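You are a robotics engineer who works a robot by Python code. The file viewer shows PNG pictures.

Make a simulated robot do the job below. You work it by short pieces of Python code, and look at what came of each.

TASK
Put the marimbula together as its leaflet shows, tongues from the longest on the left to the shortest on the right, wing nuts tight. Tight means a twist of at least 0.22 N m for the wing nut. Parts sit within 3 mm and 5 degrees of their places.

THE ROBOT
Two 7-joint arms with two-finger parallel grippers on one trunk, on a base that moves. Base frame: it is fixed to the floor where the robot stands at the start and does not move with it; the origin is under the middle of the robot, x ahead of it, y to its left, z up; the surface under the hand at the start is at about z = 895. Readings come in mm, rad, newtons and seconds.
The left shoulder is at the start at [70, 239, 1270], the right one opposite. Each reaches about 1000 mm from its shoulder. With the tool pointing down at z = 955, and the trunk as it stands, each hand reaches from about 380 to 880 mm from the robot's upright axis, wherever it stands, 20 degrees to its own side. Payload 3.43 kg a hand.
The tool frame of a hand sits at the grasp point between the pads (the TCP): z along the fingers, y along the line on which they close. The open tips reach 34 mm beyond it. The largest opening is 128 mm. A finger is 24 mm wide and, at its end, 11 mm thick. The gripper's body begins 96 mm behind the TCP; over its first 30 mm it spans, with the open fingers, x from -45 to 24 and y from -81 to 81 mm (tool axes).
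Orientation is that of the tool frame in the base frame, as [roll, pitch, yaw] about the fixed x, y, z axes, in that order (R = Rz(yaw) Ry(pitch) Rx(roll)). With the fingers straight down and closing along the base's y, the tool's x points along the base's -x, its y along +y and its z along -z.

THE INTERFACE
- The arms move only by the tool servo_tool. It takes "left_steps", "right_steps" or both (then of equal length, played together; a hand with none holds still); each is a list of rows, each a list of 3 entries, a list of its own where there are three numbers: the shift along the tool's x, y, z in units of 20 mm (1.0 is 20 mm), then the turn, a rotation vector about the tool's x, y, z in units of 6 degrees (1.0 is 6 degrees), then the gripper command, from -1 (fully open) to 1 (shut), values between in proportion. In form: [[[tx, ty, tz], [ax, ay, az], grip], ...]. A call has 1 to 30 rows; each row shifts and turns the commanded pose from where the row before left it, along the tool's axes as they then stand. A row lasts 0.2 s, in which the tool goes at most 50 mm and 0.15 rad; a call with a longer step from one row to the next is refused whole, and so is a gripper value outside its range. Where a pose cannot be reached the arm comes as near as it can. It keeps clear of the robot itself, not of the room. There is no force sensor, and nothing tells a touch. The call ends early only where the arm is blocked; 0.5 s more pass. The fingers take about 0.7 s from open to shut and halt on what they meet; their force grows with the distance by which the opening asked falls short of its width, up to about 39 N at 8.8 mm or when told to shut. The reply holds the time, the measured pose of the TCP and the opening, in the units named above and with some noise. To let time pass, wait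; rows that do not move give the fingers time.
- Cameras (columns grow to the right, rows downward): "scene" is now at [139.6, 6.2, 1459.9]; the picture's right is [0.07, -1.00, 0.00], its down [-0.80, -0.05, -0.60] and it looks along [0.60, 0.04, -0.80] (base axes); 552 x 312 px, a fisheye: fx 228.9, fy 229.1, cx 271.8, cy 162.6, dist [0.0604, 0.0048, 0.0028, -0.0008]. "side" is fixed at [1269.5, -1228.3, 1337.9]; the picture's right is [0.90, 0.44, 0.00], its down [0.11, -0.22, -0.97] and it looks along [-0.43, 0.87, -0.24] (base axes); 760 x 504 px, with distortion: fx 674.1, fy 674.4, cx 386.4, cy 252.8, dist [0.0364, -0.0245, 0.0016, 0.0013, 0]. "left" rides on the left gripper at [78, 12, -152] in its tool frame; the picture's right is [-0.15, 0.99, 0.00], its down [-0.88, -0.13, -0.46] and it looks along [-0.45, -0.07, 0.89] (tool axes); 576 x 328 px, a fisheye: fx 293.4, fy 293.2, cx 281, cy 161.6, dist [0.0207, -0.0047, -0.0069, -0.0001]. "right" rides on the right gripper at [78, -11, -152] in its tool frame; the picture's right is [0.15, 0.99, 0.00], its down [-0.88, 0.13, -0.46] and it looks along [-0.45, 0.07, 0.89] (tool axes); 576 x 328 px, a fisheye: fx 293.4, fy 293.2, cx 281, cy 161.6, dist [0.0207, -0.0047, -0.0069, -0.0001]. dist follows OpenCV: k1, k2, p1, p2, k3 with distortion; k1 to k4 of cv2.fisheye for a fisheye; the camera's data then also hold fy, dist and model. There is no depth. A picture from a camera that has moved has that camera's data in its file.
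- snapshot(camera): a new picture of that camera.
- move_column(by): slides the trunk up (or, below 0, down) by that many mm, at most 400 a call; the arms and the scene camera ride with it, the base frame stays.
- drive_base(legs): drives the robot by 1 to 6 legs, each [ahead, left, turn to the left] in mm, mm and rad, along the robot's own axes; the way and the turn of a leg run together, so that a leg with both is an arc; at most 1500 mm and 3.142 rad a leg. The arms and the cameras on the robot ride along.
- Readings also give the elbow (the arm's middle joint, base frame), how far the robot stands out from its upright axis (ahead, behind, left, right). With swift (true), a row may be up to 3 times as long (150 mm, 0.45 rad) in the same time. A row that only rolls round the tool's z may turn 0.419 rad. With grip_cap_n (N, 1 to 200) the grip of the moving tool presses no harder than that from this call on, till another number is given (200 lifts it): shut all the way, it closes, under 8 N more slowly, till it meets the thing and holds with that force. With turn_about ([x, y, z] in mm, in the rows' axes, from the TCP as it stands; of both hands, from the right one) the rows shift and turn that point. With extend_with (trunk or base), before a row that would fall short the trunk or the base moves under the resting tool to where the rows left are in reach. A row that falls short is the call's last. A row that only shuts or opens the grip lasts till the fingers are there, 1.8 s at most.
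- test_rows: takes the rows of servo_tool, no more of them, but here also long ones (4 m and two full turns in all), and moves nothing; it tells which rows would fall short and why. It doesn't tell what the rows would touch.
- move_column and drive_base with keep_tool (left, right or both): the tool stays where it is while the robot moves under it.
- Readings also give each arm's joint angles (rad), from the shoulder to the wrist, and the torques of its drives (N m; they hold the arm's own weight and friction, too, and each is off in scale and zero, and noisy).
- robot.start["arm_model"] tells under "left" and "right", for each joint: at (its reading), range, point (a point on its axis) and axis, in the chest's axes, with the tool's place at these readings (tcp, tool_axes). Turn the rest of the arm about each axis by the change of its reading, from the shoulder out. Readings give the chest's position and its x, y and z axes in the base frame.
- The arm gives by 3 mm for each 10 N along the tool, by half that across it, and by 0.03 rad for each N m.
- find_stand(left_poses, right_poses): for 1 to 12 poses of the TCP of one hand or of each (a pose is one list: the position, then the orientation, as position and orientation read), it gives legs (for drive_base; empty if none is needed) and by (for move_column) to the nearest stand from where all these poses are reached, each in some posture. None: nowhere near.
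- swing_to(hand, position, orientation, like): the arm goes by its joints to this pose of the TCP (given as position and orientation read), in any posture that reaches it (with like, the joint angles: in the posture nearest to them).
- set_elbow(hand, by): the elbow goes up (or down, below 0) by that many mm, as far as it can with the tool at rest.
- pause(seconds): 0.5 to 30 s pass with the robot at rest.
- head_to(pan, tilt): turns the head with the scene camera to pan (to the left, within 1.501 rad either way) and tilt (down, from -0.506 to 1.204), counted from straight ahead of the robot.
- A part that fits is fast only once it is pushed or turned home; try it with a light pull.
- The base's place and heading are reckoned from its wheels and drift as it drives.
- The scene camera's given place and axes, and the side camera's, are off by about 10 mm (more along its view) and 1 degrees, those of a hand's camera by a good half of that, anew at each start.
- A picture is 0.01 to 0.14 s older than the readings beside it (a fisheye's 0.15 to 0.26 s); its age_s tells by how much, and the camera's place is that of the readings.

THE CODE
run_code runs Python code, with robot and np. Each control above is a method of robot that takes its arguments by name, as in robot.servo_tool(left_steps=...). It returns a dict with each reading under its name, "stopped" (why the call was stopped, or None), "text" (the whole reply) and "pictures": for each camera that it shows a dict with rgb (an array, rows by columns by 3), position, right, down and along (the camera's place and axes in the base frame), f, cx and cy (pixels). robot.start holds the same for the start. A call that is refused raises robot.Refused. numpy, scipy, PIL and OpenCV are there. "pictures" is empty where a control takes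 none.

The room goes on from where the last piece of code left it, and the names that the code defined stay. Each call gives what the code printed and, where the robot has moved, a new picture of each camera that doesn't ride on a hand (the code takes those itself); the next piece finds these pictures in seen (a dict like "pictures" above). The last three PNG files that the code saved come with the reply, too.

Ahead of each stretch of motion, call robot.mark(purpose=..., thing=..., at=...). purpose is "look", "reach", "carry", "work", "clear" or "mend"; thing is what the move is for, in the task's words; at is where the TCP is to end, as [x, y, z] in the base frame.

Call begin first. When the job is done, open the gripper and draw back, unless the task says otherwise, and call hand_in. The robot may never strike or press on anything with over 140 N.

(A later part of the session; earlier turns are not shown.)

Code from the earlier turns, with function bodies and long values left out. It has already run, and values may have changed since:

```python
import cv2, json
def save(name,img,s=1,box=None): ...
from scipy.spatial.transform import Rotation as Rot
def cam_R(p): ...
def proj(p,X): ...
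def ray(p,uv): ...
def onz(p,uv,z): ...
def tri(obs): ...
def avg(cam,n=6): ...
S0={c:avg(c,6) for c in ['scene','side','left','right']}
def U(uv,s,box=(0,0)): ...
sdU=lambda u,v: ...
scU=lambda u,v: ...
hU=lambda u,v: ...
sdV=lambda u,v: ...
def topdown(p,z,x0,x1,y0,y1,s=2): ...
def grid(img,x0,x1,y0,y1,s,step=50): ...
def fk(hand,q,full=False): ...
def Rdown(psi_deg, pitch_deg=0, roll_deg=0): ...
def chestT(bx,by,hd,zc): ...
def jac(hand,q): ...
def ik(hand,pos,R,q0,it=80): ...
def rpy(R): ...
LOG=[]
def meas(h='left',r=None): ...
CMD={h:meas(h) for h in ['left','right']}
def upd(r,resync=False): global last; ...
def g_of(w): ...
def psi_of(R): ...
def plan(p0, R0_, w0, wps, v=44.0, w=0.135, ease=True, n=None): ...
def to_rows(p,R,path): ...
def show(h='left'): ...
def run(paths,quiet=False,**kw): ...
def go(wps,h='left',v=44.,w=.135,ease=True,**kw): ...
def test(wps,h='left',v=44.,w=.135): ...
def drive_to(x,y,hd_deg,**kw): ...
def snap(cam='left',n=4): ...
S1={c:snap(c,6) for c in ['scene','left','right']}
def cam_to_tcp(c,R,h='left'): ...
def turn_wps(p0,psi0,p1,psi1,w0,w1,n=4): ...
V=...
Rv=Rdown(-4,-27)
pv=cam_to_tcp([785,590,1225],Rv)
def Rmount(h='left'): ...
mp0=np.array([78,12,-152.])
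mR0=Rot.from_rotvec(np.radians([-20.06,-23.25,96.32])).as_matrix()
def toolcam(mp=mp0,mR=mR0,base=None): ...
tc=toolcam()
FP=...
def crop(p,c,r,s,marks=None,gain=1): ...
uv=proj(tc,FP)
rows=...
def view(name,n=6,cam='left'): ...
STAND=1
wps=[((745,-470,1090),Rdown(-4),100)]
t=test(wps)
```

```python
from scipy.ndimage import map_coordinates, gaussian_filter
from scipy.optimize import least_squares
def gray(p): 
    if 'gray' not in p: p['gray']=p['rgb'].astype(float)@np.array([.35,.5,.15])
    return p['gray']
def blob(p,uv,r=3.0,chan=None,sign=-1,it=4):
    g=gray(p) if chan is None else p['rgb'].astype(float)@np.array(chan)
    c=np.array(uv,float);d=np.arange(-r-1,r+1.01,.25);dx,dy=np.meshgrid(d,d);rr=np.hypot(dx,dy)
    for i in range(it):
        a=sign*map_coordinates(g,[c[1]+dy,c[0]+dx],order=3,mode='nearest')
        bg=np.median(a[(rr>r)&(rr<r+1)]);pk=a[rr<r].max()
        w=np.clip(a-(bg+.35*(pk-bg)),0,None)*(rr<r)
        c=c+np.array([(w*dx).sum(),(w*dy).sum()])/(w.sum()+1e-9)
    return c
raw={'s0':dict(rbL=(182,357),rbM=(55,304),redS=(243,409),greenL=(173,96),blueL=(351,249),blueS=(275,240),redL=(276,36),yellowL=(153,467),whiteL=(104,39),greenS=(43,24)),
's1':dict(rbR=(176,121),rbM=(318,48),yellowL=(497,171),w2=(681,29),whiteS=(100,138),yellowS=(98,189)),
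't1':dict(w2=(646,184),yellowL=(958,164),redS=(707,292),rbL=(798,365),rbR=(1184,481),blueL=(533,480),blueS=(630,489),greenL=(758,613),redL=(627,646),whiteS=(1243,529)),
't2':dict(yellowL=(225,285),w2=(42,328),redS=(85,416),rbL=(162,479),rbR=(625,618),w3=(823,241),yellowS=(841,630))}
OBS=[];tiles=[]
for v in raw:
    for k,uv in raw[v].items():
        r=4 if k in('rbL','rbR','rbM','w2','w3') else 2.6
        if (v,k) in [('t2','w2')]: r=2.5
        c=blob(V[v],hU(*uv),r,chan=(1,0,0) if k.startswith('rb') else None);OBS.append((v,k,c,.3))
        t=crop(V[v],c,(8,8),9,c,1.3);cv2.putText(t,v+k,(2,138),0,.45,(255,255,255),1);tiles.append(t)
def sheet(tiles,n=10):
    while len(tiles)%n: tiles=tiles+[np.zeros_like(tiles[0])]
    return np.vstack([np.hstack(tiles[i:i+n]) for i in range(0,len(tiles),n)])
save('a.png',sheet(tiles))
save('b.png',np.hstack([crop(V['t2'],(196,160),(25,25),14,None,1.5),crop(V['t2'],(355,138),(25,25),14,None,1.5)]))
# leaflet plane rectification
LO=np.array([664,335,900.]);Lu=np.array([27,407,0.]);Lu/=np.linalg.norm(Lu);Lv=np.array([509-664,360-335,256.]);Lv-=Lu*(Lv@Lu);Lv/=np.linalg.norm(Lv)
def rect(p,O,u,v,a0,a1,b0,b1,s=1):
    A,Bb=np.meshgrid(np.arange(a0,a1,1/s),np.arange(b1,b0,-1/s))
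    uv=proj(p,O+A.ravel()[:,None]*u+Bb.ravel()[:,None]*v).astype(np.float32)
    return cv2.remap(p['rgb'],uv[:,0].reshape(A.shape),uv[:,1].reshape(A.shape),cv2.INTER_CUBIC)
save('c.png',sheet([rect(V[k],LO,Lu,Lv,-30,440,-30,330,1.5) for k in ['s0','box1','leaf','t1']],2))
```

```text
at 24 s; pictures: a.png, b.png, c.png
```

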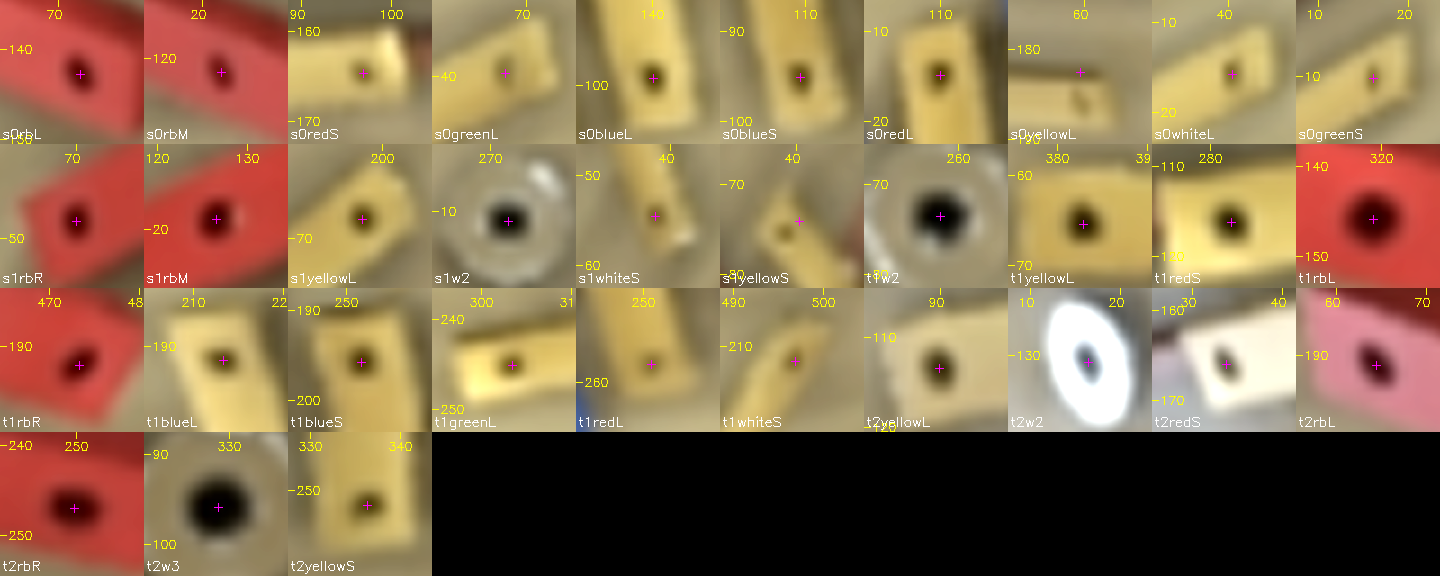

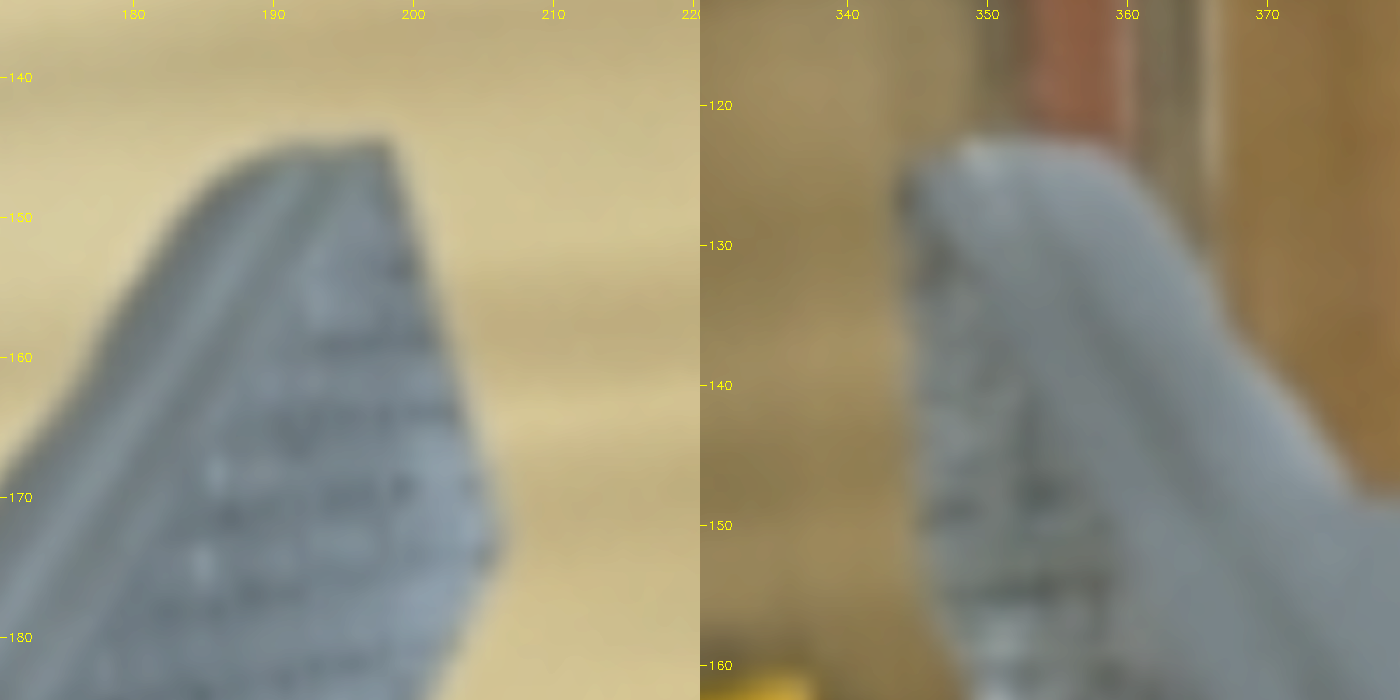

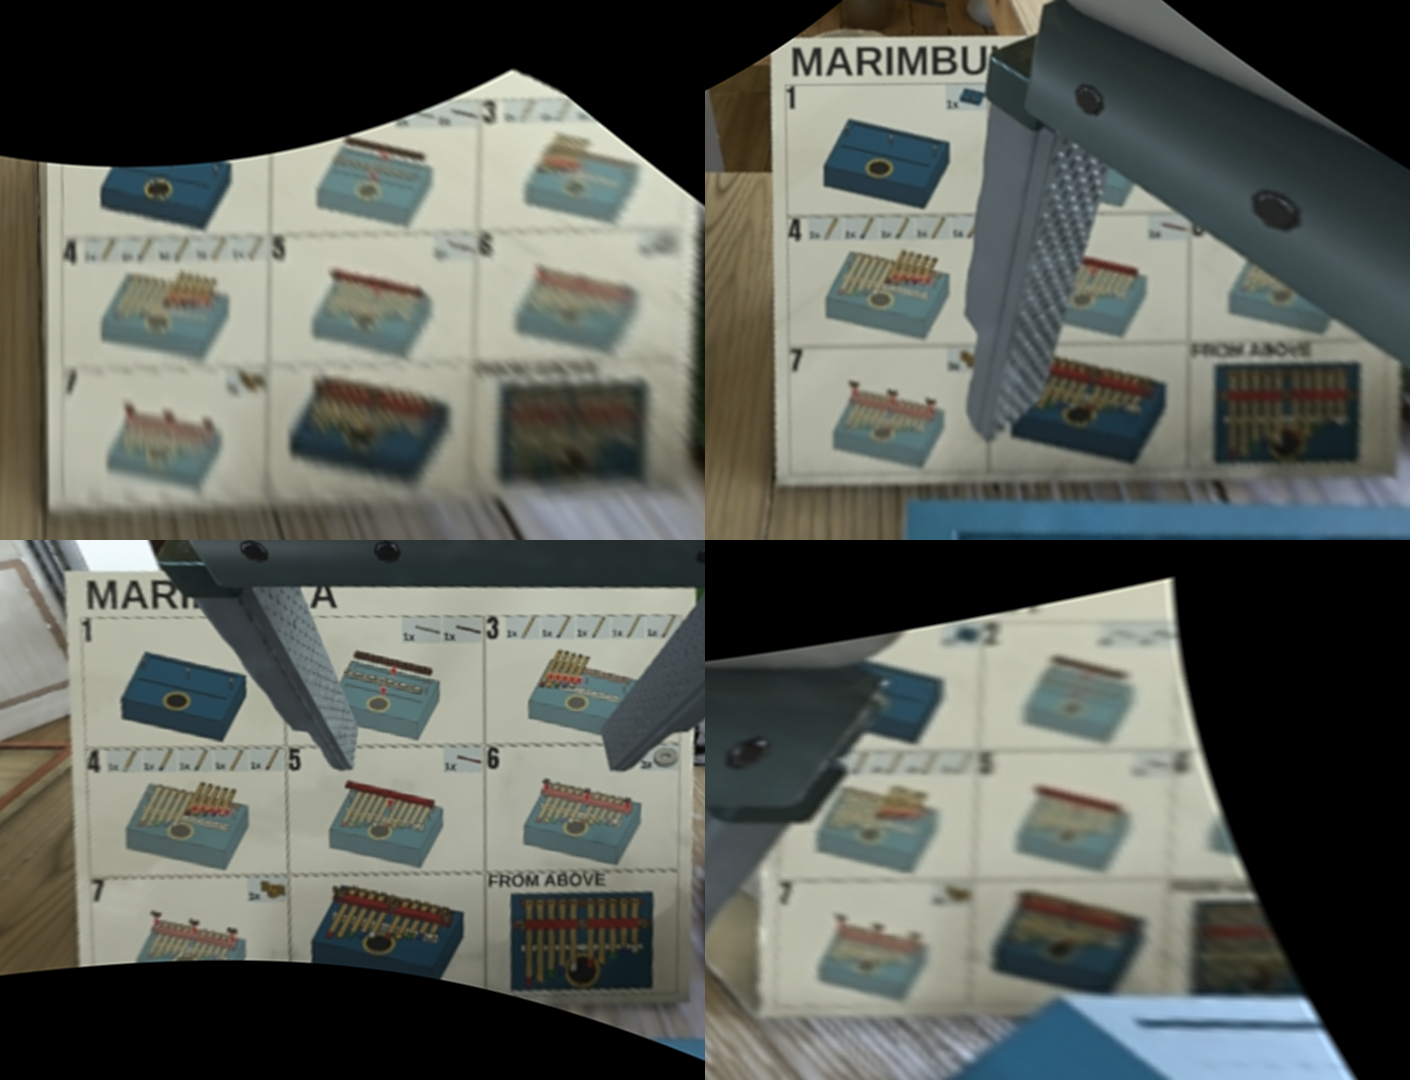

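```python
OBS=[o for o in OBS if (o[0],o[1]) not in [('s0','yellowL'),('s1','yellowS'),('t1','whiteS')]]
OBS+=[('s0','yellowL',np.array([59.8,185.9]),.5),('s1','yellowS',np.array([38.8,75.3]),.5),('t1','whiteS',np.array([496.6,211.5]),.5)]
HOBS=list(OBS)
# gripper mask at opening 128
gm=np.zeros((328,576),np.uint8)
cv2.fillPoly(gm,[(np.array([(0,820),(0,800),(120,760),(150,690),(175,660),(340,445),(440,360),(460,365),(482,440),(360,690),(700,670),(1030,612),(902,380),(902,295),(955,295),(1000,350),(1035,355),(1215,555),(1260,600),(1255,720),(1300,820)])/2.5).astype(np.int32)],255)
def tcp_of(p):
    R=cam_R(p)@mR0.T;return p['position']-R@mp0,R
HE={'p':mp0.copy(),'R':mR0.copy()}
ST={1:np.zeros(3),0:np.zeros(3)}
def stand_T(s):
    return Rot.from_euler('z',s[2]/1000).as_matrix(),np.array([s[0],s[1],0])
def cal(p,he=None,st=None,d=None):
    he=he or HE;t,R=tcp_of(p)
    if d is not None: t=t+d[:3];R=Rot.from_rotvec(d[3:]/1000).as_matrix()@R
    if st is not None: Rs,ts=stand_T(st);t=Rs@t+ts;R=Rs@R
    q=dict(p);q['position']=t+R@he['p'];q['right'],q['down'],q['along']=(R@he['R']).T;q['tcp']=t;q['Rt']=R
    return q
def leaf_tracks(cams,O,u,v,search=40):
    s=1.5;a0,a1,b0,b1=-30,440,-30,330;ims={};ms={}
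    for k,p in cams.items():
        ims[k]=gaussian_filter(rect(p,O,u,v,a0,a1,b0,b1,s).astype(np.float32).mean(2),1.0)
        q=dict(p);m=255-gm;m[:3]=0;m[:,:3]=0;m[:,-3:]=0
        if k=='t1': cv2.fillPoly(m,[np.array([(0,70),(62,190),(35,218),(0,218)],np.int32)],0)
        q['rgb']=m;ms[k]=rect(q,O,u,v,a0,a1,b0,b1,s)>200
    out=[];ref='leaf';h=26
    cs=cv2.goodFeaturesToTrack(ims[ref],70,.02,30,mask=(cv2.erode(ms[ref].astype(np.uint8),np.ones((2*h+1,2*h+1),np.uint8))),blockSize=15)[:,0].astype(int)
    for i,(x,y) in enumerate(cs):
        if not(95<x<670 and 70<y<440):continue
        T=ims[ref][y-h:y+h+1,x-h:x+h+1];tr=[]
        for k in cams:
            if k==ref: xx,yy=x,y
            else:
                x0,y0=max(0,x-h-search),max(0,y-h-search);W=ims[k][y0:y+h+search+1,x0:x+h+search+1]
                r=cv2.matchTemplate(W,T,cv2.TM_CCOEFF_NORMED);j,ii=np.unravel_index(r.argmax(),r.shape)
                if r.max()<.8 or j in(0,r.shape[0]-1) or ii in(0,r.shape[1]-1):continue
                xx=x0+ii+h;yy=y0+j+h
                if not ms[k][yy-h:yy+h,xx-h:xx+h].all():continue
                xx=xx+.5*(r[j,ii-1]-r[j,ii+1])/(r[j,ii-1]-2*r[j,ii]+r[j,ii+1]);yy=yy+.5*(r[j-1,ii]-r[j+1,ii])/(r[j-1,ii]-2*r[j,ii]+r[j+1,ii])
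            tr.append((k,'L%d'%i,proj(cams[k],O+(a0+xx/s)*u+(b1-yy/s)*v)[0],.3))
        if len(tr)>1: out+=tr
    return out
FOBS=[((1,-1,128.2),(180.3,147.3)),((-1,-1,128.2),(189,175.3)),((1,1,128.2),(363.6,121.5)),((-1,1,128.2),(365,152.5)),
      ((1,-1,100),(198.5,144.3)),((-1,-1,100),(206.6,173.5)),((1,1,100),(343.3,124.2)),((-1,1,100),(345.3,155.3))]
def BA(OBS,sp=.3,sr=.3,verbose=True):
    cnt={}
    for o in OBS: cnt[o[1]]=cnt.get(o[1],0)+1
    OBS=[o for o in OBS if cnt[o[1]]>1]
    names=sorted({o[1] for o in OBS});views=sorted({o[0] for o in OBS});stands=sorted({V[v]['stand'] for v in views}-{1})
    X0=np.array([tri([(cal(V[o[0]],st=ST.get(V[o[0]]['stand'],np.zeros(3))),o[2]) for o in OBS if o[1]==n])[0] for n in names])
    byv={v:([names.index(o[1]) for o in OBS if o[0]==v],np.array([o[2] for o in OBS if o[0]==v]),np.array([o[3] for o in OBS if o[0]==v])) for v in views}
    Li=[i for i,n in enumerate(names) if n[0]=='L'];Ln=np.cross(Lu,Lv)
    nv=len(views);ns=len(stands)
    def unpack(x):
        he={'p':mp0+x[:3],'R':mR0@Rot.from_rotvec(x[3:6]/1000).as_matrix()}
        st={s:x[12+3*i:15+3*i] for i,s in enumerate(stands)};st[1]=np.zeros(3)
        k=12+3*ns;return he,st,x[k:k+6*nv].reshape(-1,6),x[k+6*nv:].reshape(-1,3)
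    def f(x,parts=False):
        he,st,d,X=unpack(x);res=[];pv={}
        for i,v in enumerate(views):
            idx,uv,sg=byv[v];e=proj(cal(V[v],he,st[V[v]['stand']],d[i]),X[idx])-uv;pv[v]=e;res.append((e/sg[:,None]).ravel())
        tc=toolcam(he['p'],he['R'])
        e=proj(tc,[(a*(11.4+x[6]),b*(w/2+x[8]),34+x[7]) for (a,b,w),_ in FOBS])-np.array([o[1] for o in FOBS]);pv['finger']=e
        res+=[e.ravel()/.3,x[:3]/6,x[3:6]/15,[x[6]/1,x[7]/.3,x[8]/.3],(d[:,:3]/sp).ravel(),(d[:,3:]/sr).ravel()]
        if Li: D=X[Li]-LO;res.append((D@Ln-x[9]-x[10]*(D@Lu)/300-x[11]*(D@Lv)/300)/.1)
        res.append(x[9:12]/100)
        return pv if parts else np.concatenate(res)
    x0=np.r_[HE['p']-mp0,Rot.from_matrix(mR0.T@HE['R']).as_rotvec()*1000,np.zeros(6),np.concatenate([ST.get(s,np.zeros(3)) for s in stands]) if ns else [],np.zeros(6*nv),X0.ravel()]
    r=least_squares(f,x0,loss='soft_l1',f_scale=2,max_nfev=40)
    he,st,d,X=unpack(r.x);C=np.linalg.pinv(r.jac.T@r.jac)
    if verbose:
        print('cost',r.cost,'n',len(r.fun)-len(r.x),'he',r.x[:9],'sd',np.sqrt(np.diag(C))[:9]);print('stands',st)
        pv=f(r.x,True)
        for i,v in enumerate(views): print(v,len(pv[v]),'rms %.2f'%np.sqrt((pv[v]**2).mean()),d[i])
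        print('finger',pv['finger'].ravel())
    return he,st,dict(zip(views,d)),dict(zip(names,X)),r.x[9:12]
LT=leaf_tracks({k:V[k] for k in ['s0','box1','leaf','t1']},LO,Lu,Lv);print(len(LT))
HE,ST,DV,XP,lp=BA(HOBS+LT)
Ln=np.cross(Lu,Lv);LO2=LO+Ln*lp[0];Lu2=Lu+Ln*lp[1]/300;Lv2=Lv+Ln*lp[2]/300
LT=leaf_tracks({k:cal(V[k],HE,ST[V[k]['stand']],DV[k]) for k in ['s0','box1','leaf','t1']},LO2,Lu2,Lv2,8);print(len(LT))
HE,ST,DV,XP,lp=BA(HOBS+LT)
for k in XP:
    if k[0]!='L':print(k,XP[k])
```

```text
146
cost 67.16414046717426 n 229 he [ 4.25  7.18  1.05  4.96 -3.19 -0.97  0.34 -0.15  0.71] sd [0.29 0.18 0.51 0.75 0.67 0.61 0.09 0.31 0.17]
stands {0: array([-1.35, -0.76,  3.29]), 1: array([0., 0., 0.])}
box1 27 rms 0.12 [ 0.24  1.03 -0.03  0.37 -0.03  0.14]
leaf 50 rms 0.10 [ 0.28 -0.3  -0.22 -0.48 -0.09 -0.51]
s0 51 rms 0.15 [-0.   -0.    0.05  0.14  0.05 -0.  ]
s1 6 rms 0.20 [-0.27  0.13  0.1   0.02  0.14 -0.09]
t1 36 rms 0.13 [-0.64 -2.12  0.12 -0.    0.09  1.76]
t2 6 rms 0.13 [ 0.22  0.22 -0.03  0.07 -0.07 -0.05]
finger [-0.02 -0.19  0.19  0.12 -0.03  0.27 -0.46  0.2  -0.15 -0.02  0.07 -0.32  0.16 -0.    0.05 -0.09]
143
cost 66.15567022357749 n 225 he [ 4.27  7.21  1.05  4.86 -3.34 -0.9   0.34 -0.15  0.71] sd [0.29 0.18 0.51 0.75 0.67 0.62 0.09 0.31 0.17]
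stands {0: array([-1.32, -0.77,  3.39]), 1: array([0., 0., 0.])}
box1 26 rms 0.11 [ 0.22  1.03 -0.08  0.4  -0.04  0.13]
leaf 49 rms 0.11 [ 0.3  -0.3  -0.21 -0.5  -0.09 -0.53]
s0 50 rms 0.14 [ 0.    0.    0.09  0.14  0.06 -0.  ]
s1 6 rms 0.20 [-0.26  0.13  0.1   0.02  0.13 -0.09]
t1 36 rms 0.12 [-0.62 -2.15  0.12 -0.01  0.09  1.95]
t2 6 rms 0.13 [ 0.21  0.22 -0.03  0.07 -0.07 -0.04]
finger [-0.02 -0.18  0.19  0.12 -0.03  0.27 -0.46  0.2  -0.15 -0.01  0.07 -0.32  0.15 -0.01  0.05 -0.09]
blueL [640.37  73.07 910.67]
blueS [619.49  12.1  910.97]
greenL [493.08 -51.31 911.22]
rbL [ 689.59 -109.66  922.41]
rbM [ 614.43 -246.29  922.48]
rbR [ 538.06 -382.9   921.77]
redL [479.96  53.62 910.74]
redS [745.42 -66.82 923.29]
w2 [809.36 -47.21 911.37]
whiteS [ 459.04 -465.3   911.1 ]
yellowL [ 787.8  -220.58  910.5 ]
yellowS [ 486.22 -508.61  909.5 ]
at 24 s; pictures: none, as the robot has not moved
```

```python
V['box1']['cmd']=(np.array([800,480,1190.]),Rdown(300));V['leaf']['cmd']=(pv,Rv);V['s1']['cmd']=meas('left',V['s1']['state'])
HE,ST,DV,XP,lp=BA(HOBS+LT,sp=1.0,sr=1.5)
for k in ['s1','box1','leaf','t1','t2']:
    p=V[k];t,R=tcp_of(p);pm,Rm=meas('left',p['state']);pc,Rc=p['cmd'];q=cal(p,HE,None,DV[k])
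    rv=lambda A:Rot.from_matrix(A@Rc.T).as_rotvec()*1000
    print(k,'cam',t-pc,rv(R),'| meas',pm-pc,rv(Rm),'| BA',q['tcp']-pc,rv(q['Rt']))
for k in XP:
    if k[0]!='L':print(k,XP[k])
print([np.array(l['right_position']) for l in LOG[-4:]])
```

```text
cost 25.1367889959699 n 225 he [ 3.55  7.15  2.55  5.24 -3.84 -0.35  0.25 -0.05  0.29] sd [0.45 0.29 0.83 1.18 1.2  0.97 0.1  0.3  0.25]
stands {0: array([-2.47, -0.81,  4.01]), 1: array([0., 0., 0.])}
box1 26 rms 0.04 [-0.24  0.6   0.03  0.91  0.3   0.59]
leaf 49 rms 0.06 [ 1.08 -0.23 -0.55 -1.33 -0.31 -2.05]
s0 50 rms 0.12 [-0.    0.    0.15  0.3  -0.3   0.  ]
s1 6 rms 0.06 [-0.6   0.57  0.45  0.2   0.91 -0.39]
t1 36 rms 0.09 [-0.29 -2.29  0.33 -0.13  0.44  3.36]
t2 6 rms 0.07 [ 0.16  0.65 -0.41  0.43 -0.43  0.19]
finger [-0.1  -0.1   0.13  0.2   0.07  0.2  -0.34  0.14 -0.1   0.04  0.13 -0.28  0.09 -0.04  0.02 -0.12]
s1 cam [ 0.57  0.16 -1.66] [ 1.03  2.17 -1.36] | meas [0. 0. 0.] [0. 0. 0.] | BA [-0.03  0.73 -1.22] [ 1.23  3.08 -1.75]
box1 cam [-2.35 -0.02 -0.82] [ 0.94  0.45 -3.09] | meas [-1.9 -1.  -2. ] [ 1.44  1.51 -3.8 ] | BA [-2.59  0.58 -0.79] [ 1.85  0.75 -2.51]
leaf cam [-1.4   2.93  0.27] [-0.95 -4.46 -2.4 ] | meas [-1.67  1.47  0.82] [ 0.08 -6.26 -3.45] | BA [-0.32  2.71 -0.28] [-2.28 -4.77 -4.44]
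t1 cam [-1.29  3.27  0.85] [ 0.41  0.55 -3.9 ] | meas [0.  0.6 1.3] [ 0.8   2.95 -1.19] | BA [-1.58  0.98  1.18] [ 0.28  1.   -0.54]
t2 cam [-1.15 -0.34  1.18] [-0.76 -0.03 -0.8 ] | meas [-2.  -1.1  0.2] [ 0.66  0.96 -1.19] | BA [-1.    0.3   0.77] [-0.33 -0.46 -0.61]
blueL [639.71  73.17 908.92]
blueS [618.81  12.14 909.16]
greenL [492.26 -51.42 909.34]
rbL [ 689.21 -109.58  920.92]
rbM [ 613.66 -246.17  920.91]
rbR [ 538.2  -382.48  920.8 ]
redL [479.13  53.64 908.92]
redS [745.02 -66.72 921.8 ]
w2 [809.05 -47.12 910.12]
whiteS [ 455.7  -467.88  906.5 ]
yellowL [ 787.45 -220.44  909.29]
yellowS [ 486.18 -507.79  908.05]
[array([ 149.5, -579.2, 1212.3]), array([ 149.2, -579.2, 1212.4]), array([ 149.4, -581.5, 1212.5]), array([ 149.2, -581.9, 1212.3])]
at 24 s; pictures: none, as the robot has not moved
```

```python
def tcp_cam(p):
    R=cam_R(p)@mR0.T;return p['position']-R@mp0,R
def tcp_meas(p): return meas('left',p['state'])
def tcp_mix(p):
    a,Ra=tcp_cam(p);b,Rb=tcp_meas(p);return (a+b)/2,Ra@Rot.from_rotvec(Rot.from_matrix(Ra.T@Rb).as_rotvec()/2).as_matrix()
def tcp_cmd(p): return p['cmd'] if 'cmd' in p else tcp_meas(p)
for fn in [tcp_cmd,tcp_mix,tcp_meas]:
    tcp_of=fn;print(fn.__name__)
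    HE,ST,DV,XP,lp=BA(HOBS+LT,sp=.5,sr=1.)
for k in XP:
    if k[0]!='L':print(k,XP[k])
print([np.array(l['right_orientation'])*1000 for l in LOG[-4:]])
```

```text
tcp_cmd
cost 31.665805064409547 n 225 he [ 4.19  7.2   1.49  4.45 -3.47  0.46  0.33 -0.1   0.61] sd [0.4  0.24 0.7  0.96 0.93 0.76 0.1  0.3  0.22]
stands {0: array([ 0.94, -3.66,  5.83]), 1: array([0., 0., 0.])}
box1 26 rms 0.07 [-0.73 -0.52 -0.52  0.21  0.43  1.32]
leaf 49 rms 0.07 [ 0.67  0.45 -0.17 -1.21 -0.91 -2.64]
s0 50 rms 0.12 [ 0.   -0.    0.36  0.4   0.21 -0.  ]
s1 6 rms 0.05 [ 0.17  0.07 -0.06  0.12 -0.3  -0.01]
t1 36 rms 0.10 [-0.35 -0.14  0.51  0.93  0.78  0.8 ]
t2 6 rms 0.06 [ 0.19  0.12 -0.11  0.13 -0.26 -0.1 ]
finger [-0.05 -0.04  0.22  0.26 -0.04  0.15 -0.43  0.09 -0.15  0.1   0.12 -0.21  0.11 -0.09  0.05 -0.17]
tcp_mix
cost 30.717274270712593 n 225 he [ 4.08  7.23  1.45  4.99 -3.66  0.07  0.32 -0.11  0.61] sd [0.39 0.23 0.69 0.96 0.92 0.79 0.1  0.3  0.22]
stands {0: array([-1.07, -1.14,  3.99]), 1: array([0., 0., 0.])}
box1 26 rms 0.05 [-0.16  0.62  0.17  1.12  0.33  0.36]
leaf 49 rms 0.07 [ 0.61 -0.32 -0.42 -1.11 -0.24 -1.37]
s0 50 rms 0.12 [ 0.    0.    0.14  0.24 -0.02 -0.  ]
s1 6 rms 0.11 [-0.22  0.23  0.17  0.13  0.65 -0.29]
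t1 36 rms 0.09 [-0.54 -1.    0.06 -0.27  0.33  2.62]
t2 6 rms 0.08 [ 0.34  0.27 -0.15  0.33 -0.47 -0.17]
finger [-0.05 -0.08  0.2   0.22 -0.04  0.18 -0.43  0.12 -0.15  0.07  0.1  -0.24  0.11 -0.07  0.04 -0.15]
tcp_meas
cost 29.115186678394977 n 225 he [ 4.2   7.26  1.26  4.76 -3.69  0.52  0.34 -0.12  0.67] sd [0.4  0.23 0.71 0.96 0.92 0.78 0.1  0.31 0.22]
stands {0: array([-0.53, -1.2 ,  3.94]), 1: array([0., 0., 0.])}
box1 26 rms 0.05 [-0.23  0.51  0.39  1.03  0.47  0.36]
leaf 49 rms 0.07 [ 0.67 -0.37 -0.56 -0.99 -0.16 -1.15]
s0 50 rms 0.12 [-0.    0.    0.35  0.01  0.01  0.  ]
s1 6 rms 0.09 [-0.22  0.11  0.14 -0.01  0.59 -0.17]
t1 36 rms 0.09 [-0.72 -0.37 -0.15 -0.27  0.17  1.7 ]
t2 6 rms 0.06 [ 0.51  0.13 -0.2   0.08 -0.51 -0.39]
finger [-0.03 -0.04  0.23  0.26 -0.05  0.14 -0.44  0.08 -0.15  0.11  0.11 -0.21  0.11 -0.1   0.06 -0.18]
blueL [640.15  72.37 910.12]
blueS [619.19  11.31 910.28]
greenL [492.51 -52.28 910.63]
rbL [ 689.57 -110.61  921.61]
rbM [ 613.84 -247.58  921.37]
rbR [ 538.85 -383.71  922.46]
redL [479.55  52.89 910.44]
redS [745.48 -67.69 922.38]
w2 [809.6  -47.91 910.37]
whiteS [ 458.13 -467.42  910.26]
yellowL [ 787.89 -221.71  909.75]
yellowS [ 487.3  -508.62  910.28]
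[array([-3139.,    -3.,  2013.]), array([-3139.,    -2.,  2013.]), array([-3139.,    -3.,  2013.]), array([-3141.,    -3.,  2013.])]
at 24 s; pictures: none, as the robot has not moved
```

```python
def C(k,useD=True):
    p=V[k];return cal(p,HE,ST.get(p['stand'],np.zeros(3)),DV.get(k) if useD else None)
def frame(x,y,z,yaw_deg):
    R=Rot.from_euler('z',yaw_deg,degrees=True).as_matrix();o=np.array([x,y,z])
    return lambda P:np.array(P,float)@R.T+o
def gmask(w):
    # silhouette of the gripper for opening w, from a rough finger model
    m=np.zeros((328,576),np.uint8);tc=toolcam(HE['p'],HE['R'])
    cv2.fillPoly(m,[(np.array([(0,820),(0,800),(120,760),(150,690),(175,675),(360,682),(700,668),(1030,612),(1170,592),(1250,710),(1300,820)])/2.5).astype(np.int32)],255)
    for sg in(-1,1):
        for (z0,t0),(z1,t1) in [((34,10),(15,13)),((15,13),(-12,14)),((-12,14),(-14,18)),((-14,18),(-100,24))]:
            P_=[(x,sg*(w/2+t),z) for x in(-12.3,12.3) for z,tt in((z0,t0),(z1,t1)) for t in(0,tt)]
            cv2.fillConvexPoly(m,cv2.convexHull(np.round(proj(tc,P_)).astype(np.int32)),255)
    return cv2.dilate(m,np.ones((5,5),np.uint8))
def pmask(p):
    if 'mask' not in p: p['mask']=gmask(p['state']['left_grip_width'])
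    return p['mask']
def edge_meas(p,X,T,rad=3,chan=None,pol=0,usemask=True,minc=3):
    # X: points on an edge, T: 3D tangents. returns measured pixel, normal, ok
    uv=proj(p,X);t=proj(p,X+T*.5)-uv;t/=np.linalg.norm(t,axis=1)[:,None]+1e-9;n=np.stack([-t[:,1],t[:,0]],1)
    s=np.arange(-rad-1.5,rad+1.51,.25);tt=np.arange(-1.5,1.6,.75)
    Q=uv[:,None,None,:]+s[None,:,None,None]*n[:,None,None,:]+tt[None,None,:,None]*t[:,None,None,:]
    Qf=Q.reshape(len(X),-1,2).astype(np.float32)
    if 'f32' not in p: p['f32']=p['rgb'].astype(np.float32)
    pr=cv2.remap(p['f32'],Qf[...,0],Qf[...,1],cv2.INTER_CUBIC,borderMode=cv2.BORDER_REPLICATE).reshape(len(X),len(s),len(tt),3).mean(2)
    g=gaussian_filter(pr,(0,1.6,0),order=(0,1,0))*4
    if chan is None: m=np.linalg.norm(g,axis=2)
    else:
        m=g@np.array(chan,float);m=np.abs(m) if pol==0 else m*pol
    w=m*np.exp(-.5*(s/(rad*1.2))**2);w[:,np.abs(s)>rad]=-1
    i=w.argmax(1);k=np.arange(len(X))
    for _ in range(3):
        i=np.clip(i+(m[k,i+1]>m[k,i]).astype(int)-(m[k,i-1]>m[k,i]).astype(int),2,len(s)-3)
    a,b,c=m[k,i-1],m[k,i],m[k,i+1];off=s[i]+.25*np.clip(.5*(a-c)/(a-2*b+c-1e-9),-1,1)
    ok=(b>minc)&(np.abs(off)<rad)&(uv[:,0]>3)&(uv[:,0]<572)&(uv[:,1]>2)&(uv[:,1]<324)
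    if usemask:
        ui=np.clip(np.round(uv).astype(int),0,[p['rgb'].shape[1]-1,p['rgb'].shape[0]-1]);ok&=pmask(p)[ui[:,1],ui[:,0]]==0
    return uv+off[:,None]*n,n,ok
def seg(a,b,step=4,trim=1.5):
    a=np.array(a,float);b=np.array(b,float);L=np.linalg.norm(b-a);return a,b
def segpts(segs):
    X=[];T=[]
    for a,b,n in segs:
        a=np.array(a,float);b=np.array(b,float);f=(np.arange(n)+1)/(n+1);X.append(a+f[:,None]*(b-a));T.append(np.tile((b-a)/np.linalg.norm(b-a),(n,1)))
    return np.vstack(X),np.vstack(T)
def circ(c,r,n=24,a0=0,a1=360):
    a=np.radians(np.linspace(a0,a1,n,endpoint=False));return np.array(c)+r*np.stack([np.cos(a),np.sin(a),0*a],1),np.stack([-np.sin(a),np.cos(a),0*a],1)
def efit(model,x0,cams,sig,rads=(4,2.5,1.5),pts=None,verbose=True,**kw):
    # model(x,cam)->(X,T); sig: prior sigmas round x0; pts(x,cam)->extra pixel residuals
    x0=np.array(x0,float);x=x0.copy();sig=np.array(sig,float)
    for rad in rads:
        M=[edge_meas(p,*model(x,p),rad=rad,**kw) for p in cams]
        def f(x,sep=False):
            r=[((proj(p,model(x,p)[0])-m)*n).sum(1)[ok]/.3 for p,(m,n,ok) in zip(cams,M)]
            if sep: return r
            if pts: r+=[pts(x,p) for p in cams]
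            return np.concatenate(r+[(x-x0)/sig])
        r=least_squares(f,x,loss='cauchy',f_scale=1.5,x_scale=np.minimum(sig,1));x=r.x
    if verbose: print('fit',x,'\n sd',np.sqrt(np.diag(np.linalg.pinv(r.jac.T@r.jac))),'med',[(len(e),round(float(np.median(np.abs(e))*.3),2)) for e in f(x,True) if len(e)])
    return x
def over(p,X,s=3,box=None,gain=1.2,X2=None):
    box=box or (0,0,576,328);c=((box[0]+box[2])//2,(box[1]+box[3])//2);r=((box[2]-box[0])//2,(box[3]-box[1])//2)
    o=crop(p,c,r,s,None,gain)
    for XX,col in((X,(255,0,255)),(X2,(0,255,0))):
        if XX is None: continue
        for u,v in proj(p,XX): cv2.circle(o,(int(round(((u-c[0]+r[0]+.5)*s-.5)*4)),int(round(((v-c[1]+r[1]+.5)*s-.5)*4))),5,col,-1,cv2.LINE_AA,2)
    return o
B=(490,870,-560,-430)
ims=[grid(topdown(C(k),926,*B,s=3),*B,3,20) for k in ['t2','t1','s1']]
save('a.png',np.hstack(ims))
B=(690,990,380,800)
save('b.png',grid(topdown(C('box1'),989,*B,s=3.4),*B,3.4,20))
B=(800,910,-310,110)
save('c.png',np.vstack([grid(topdown(C(k),928,*B,s=3.4),*B,3.4,20) for k in ['t1','s1','t2']]))
```

```text
at 24 s; pictures: a.png, b.png, c.png
```

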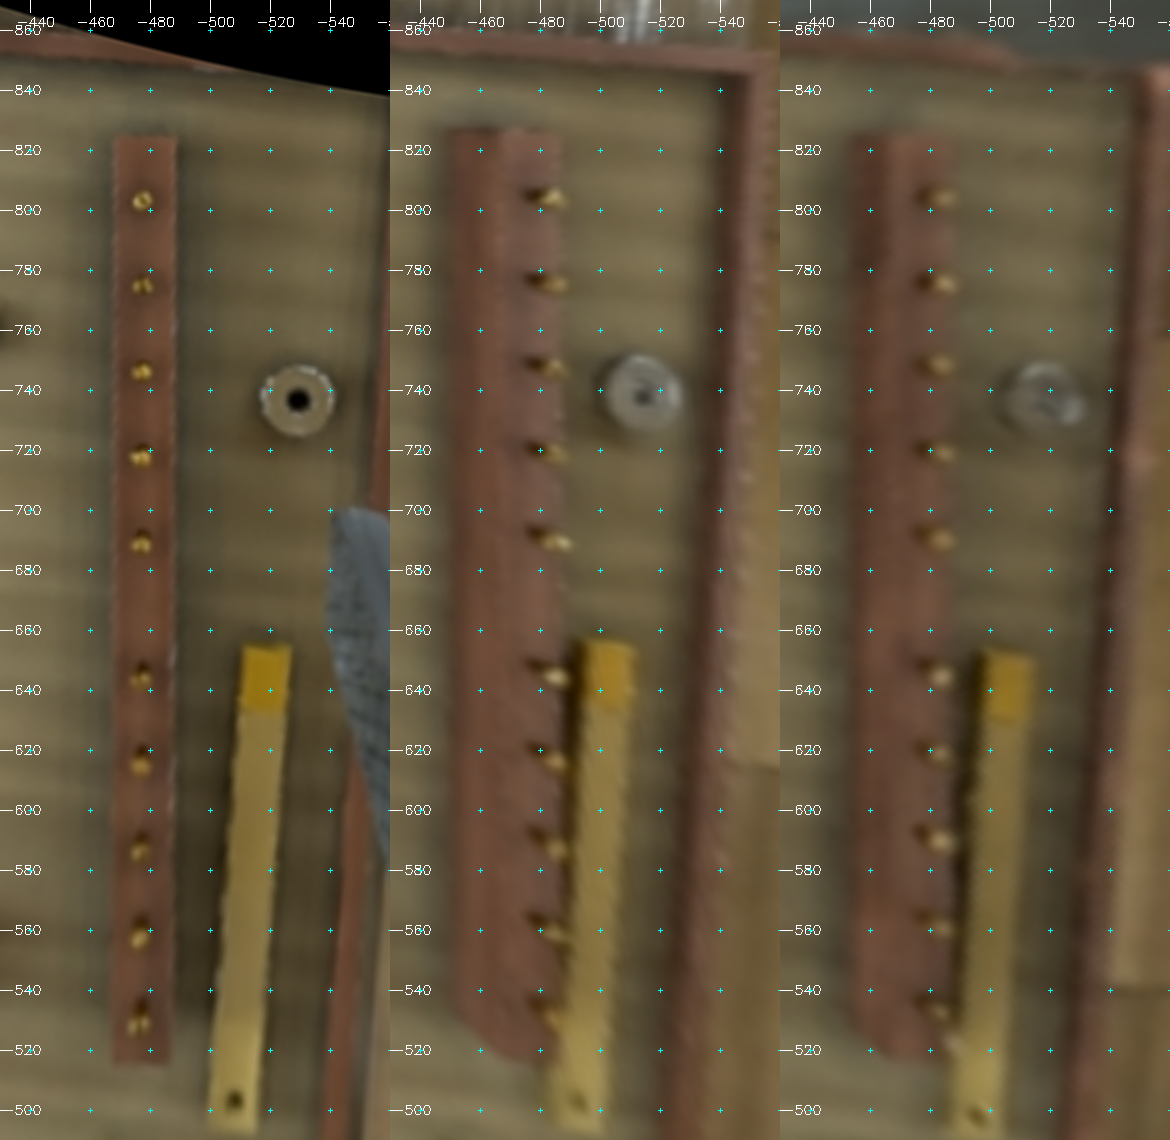

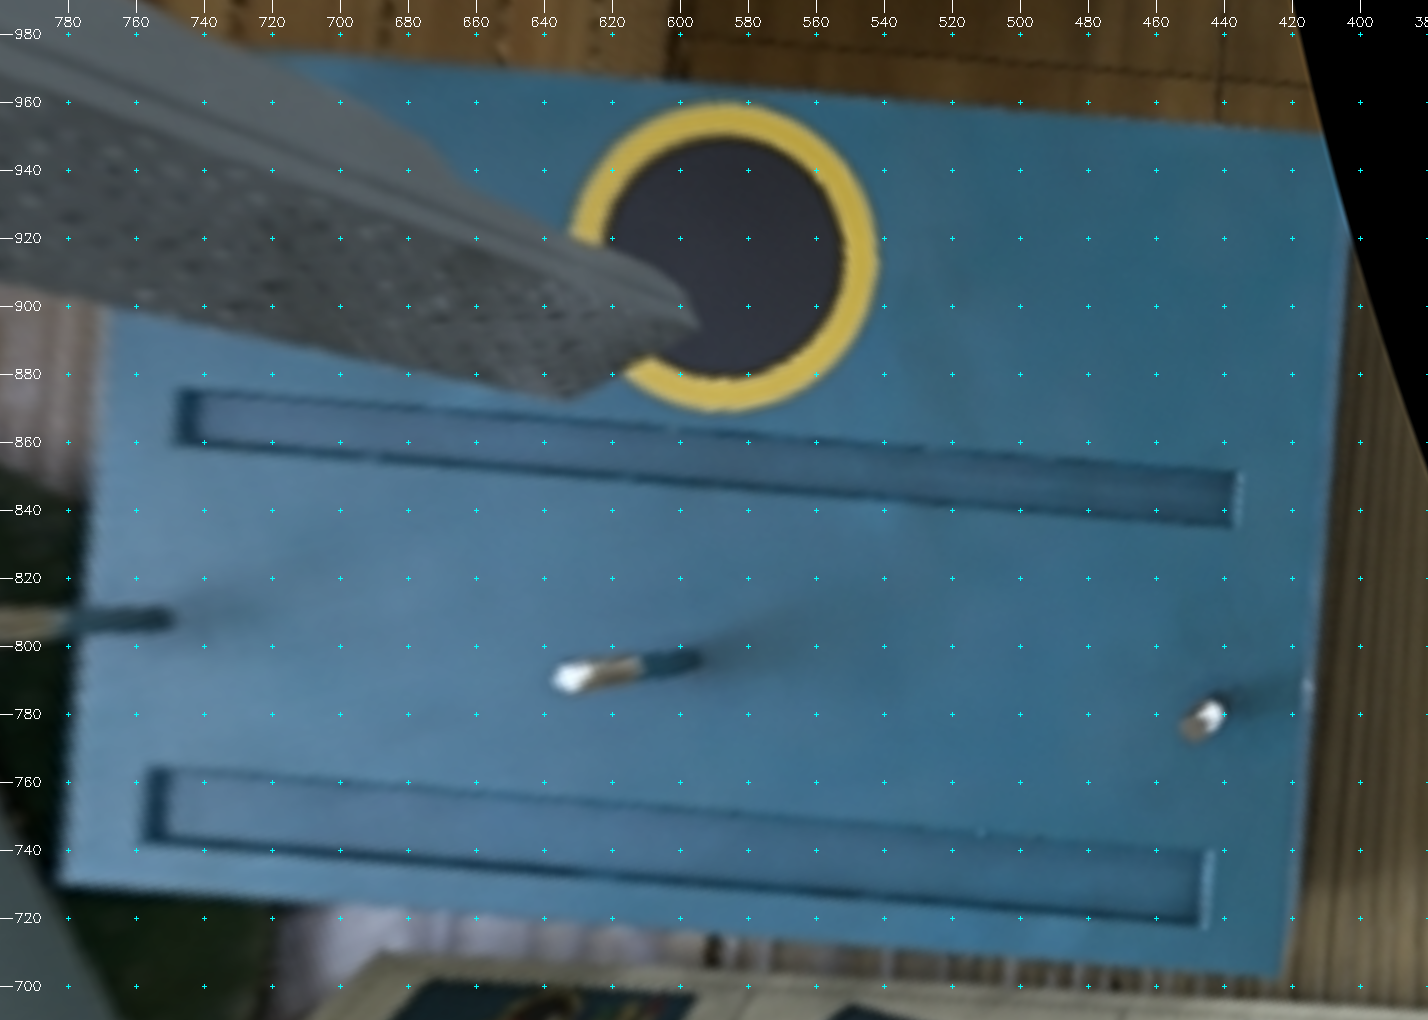

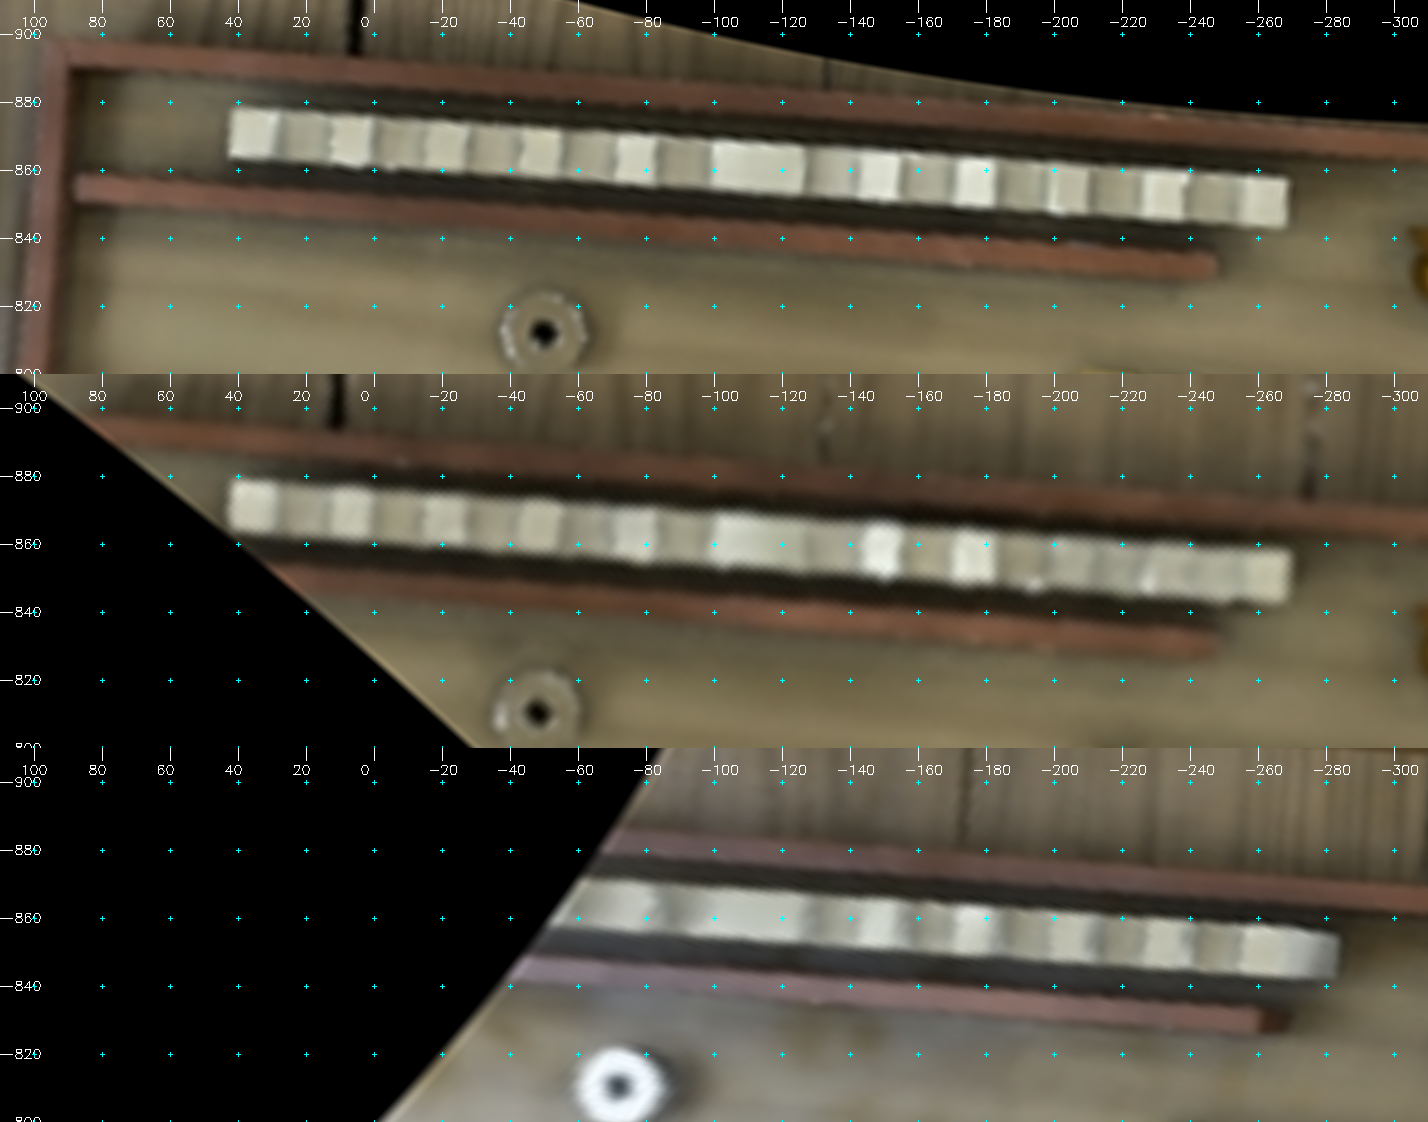

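```python
def box_outline(x,p):
    F=frame(*x[:4]);ub,uf,hw,ur,ri,ro=x[4:10];R=Rot.from_euler('z',x[3],degrees=True).as_matrix()
    X,T=segpts([((ub,-hw,0),(ub,hw,0),40),((uf,-hw,0),(uf,hw,0),40),((ub,-hw,0),(uf,-hw,0),30),((ub,hw,0),(uf,hw,0),30)])
    a,ta=circ((ur,0,0.2),ri,40);b,tb=circ((ur,0,0.2),ro,40)
    return F(np.vstack([X,a,b])),np.vstack([T,ta,tb])@R.T
cams=[C(k) for k in ['box1','s0','t1','leaf']]
bx=efit(box_outline,[795,596,989,-4.1,-79,171,180,120,36,45],cams,[10,10,10,2,.01,5,5,5,3,3],rads=(6,4,2.5,1.5))
save('a.png',np.vstack([over(c,box_outline(bx,c)[0],2) for c in cams[:2]]))
def boxrect(p,bxp,z,u0,u1,v0,v1,s):
    R=Rot.from_euler('z',bxp[3],degrees=True).as_matrix()
    o=rect(p,np.array(bxp[:3])+[0,0,z],-R[:,1],R[:,0],-v1,-v0,u0,u1,s)
    for u in range(int(np.ceil(u0/10))*10,int(u1),10):
        r=int(round((u1-u)*s));cv2.line(o,(0,r),(8,r),(255,255,0),1);cv2.putText(o,str(u),(10,r+4),0,.38,(255,255,0),1)
    for v in range(int(np.ceil(v0/10))*10,int(v1),10):
        c=int(round((v1-v)*s));cv2.line(o,(c,0),(c,8),(255,255,0),1)
        if v%20==0 or s>5:cv2.putText(o,str(v),(c-12,20),0,.38,(255,255,0),1)
    return o
save('b.png',boxrect(cams[0],bx,0,-90,90,-190,190,4))
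def prof(p,bxp,z,axis,a0,a1,b0,b1,n=30):
    F=frame(*bxp[:4]);a=np.arange(a0,a1,.25);b=np.linspace(b0,b1,n);A,Bb=np.meshgrid(a,b)
    X=np.stack([A.ravel(),Bb.ravel(),np.full(A.size,z)],1) if axis==0 else np.stack([Bb.ravel(),A.ravel(),np.full(A.size,z)],1)
    uv=proj(p,F(X));g=map_coordinates(p['rgb'].astype(float).mean(2),[uv[:,1],uv[:,0]],order=3).reshape(A.shape).mean(0);return a,g
def peaks(a,g,thr=1.5):
    d=np.gradient(g,a);m=np.abs(d);return [(round(float(a[i]),2),round(float(d[i]),1)) for i in range(1,len(a)-1) if m[i]>m[i-1] and m[i]>=m[i+1] and m[i]>thr]
for c,nm in zip(cams[:2],['box1','s0']):
    Fi=(c['position']-bx[:3])@Rot.from_euler('z',bx[3],degrees=True).as_matrix();print(nm,'cam in box',Fi)
    for vr in [(-140,-60),(20,140)]:
        print(vr,'back',peaks(*prof(c,bx,0,0,-75,-35,*vr)),'\n   front',peaks(*prof(c,bx,0,0,45,74,*vr)))
    for ur in [(-60,-48),(56,64)]:
        print(ur,'ends',peaks(*prof(c,bx,0,1,-168,-145,*ur)),peaks(*prof(c,bx,0,1,142,168,*ur)))
```

```text
fit [794.87 597.19 988.59  -4.48 -79.   170.41 180.12 120.02  35.97  45.26] 
 sd [0.06 0.11 0.14 0.02 0.01 0.13 0.11 0.11 0.09 0.09] med [(157, 0.1), (107, 0.18), (29, 0.17), (14, 0.11)]
box1 cam in box [  42.91 -196.21  350.3 ]
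(-140, -60) back [(-65.5, -18.7), (-62.75, 11.8), (-48.5, -2.0), (-45.5, -1.9), (-42.5, 5.4)] 
   front [(52.0, -12.3), (54.75, 5.8), (59.0, 2.1), (62.75, -2.7), (66.75, -2.8), (69.25, 10.3)]
(20, 140) back [(-65.5, -22.1), (-62.25, 19.0), (-44.5, -5.9), (-41.75, 9.3)] 
   front [(51.75, -17.2), (55.0, 13.8), (63.25, -1.6), (67.0, -8.2), (69.75, 11.9)]
(-60, -48) ends [(-158.25, 14.9), (-155.0, -21.7), (-151.5, 3.7), (-148.25, 1.5), (-147.25, 1.5)] [(150.25, -14.6), (157.0, 15.7)]
(56, 64) ends [(-158.5, 11.2), (-155.5, -17.4), (-151.25, 2.3)] [(150.0, -9.7), (156.75, 14.7)]
s0 cam in box [-210.58 -277.78  391.47]
(-140, -60) back [(-66.0, -7.7), (-61.75, 2.3), (-46.0, -10.2), (-43.0, 13.3)] 
   front [(53.0, -1.9), (65.75, -1.7), (68.75, 2.9)]
(20, 140) back [(-66.5, -6.5), (-64.0, 3.1), (-46.0, -11.0), (-43.25, 14.9), (-39.75, -1.7)] 
   front [(52.0, -2.7), (65.25, -5.9), (69.0, 8.6)]
(-60, -48) ends [(-167.25, -2.3), (-159.5, -2.6)] [(143.75, -2.2), (149.5, -8.0), (157.75, 11.6)]
(56, 64) ends [(-158.75, 2.3), (-156.0, -15.5), (-151.5, 1.9)] [(150.0, -5.6), (157.5, 7.7)]
at 24 s; pictures: a.png, b.png
```

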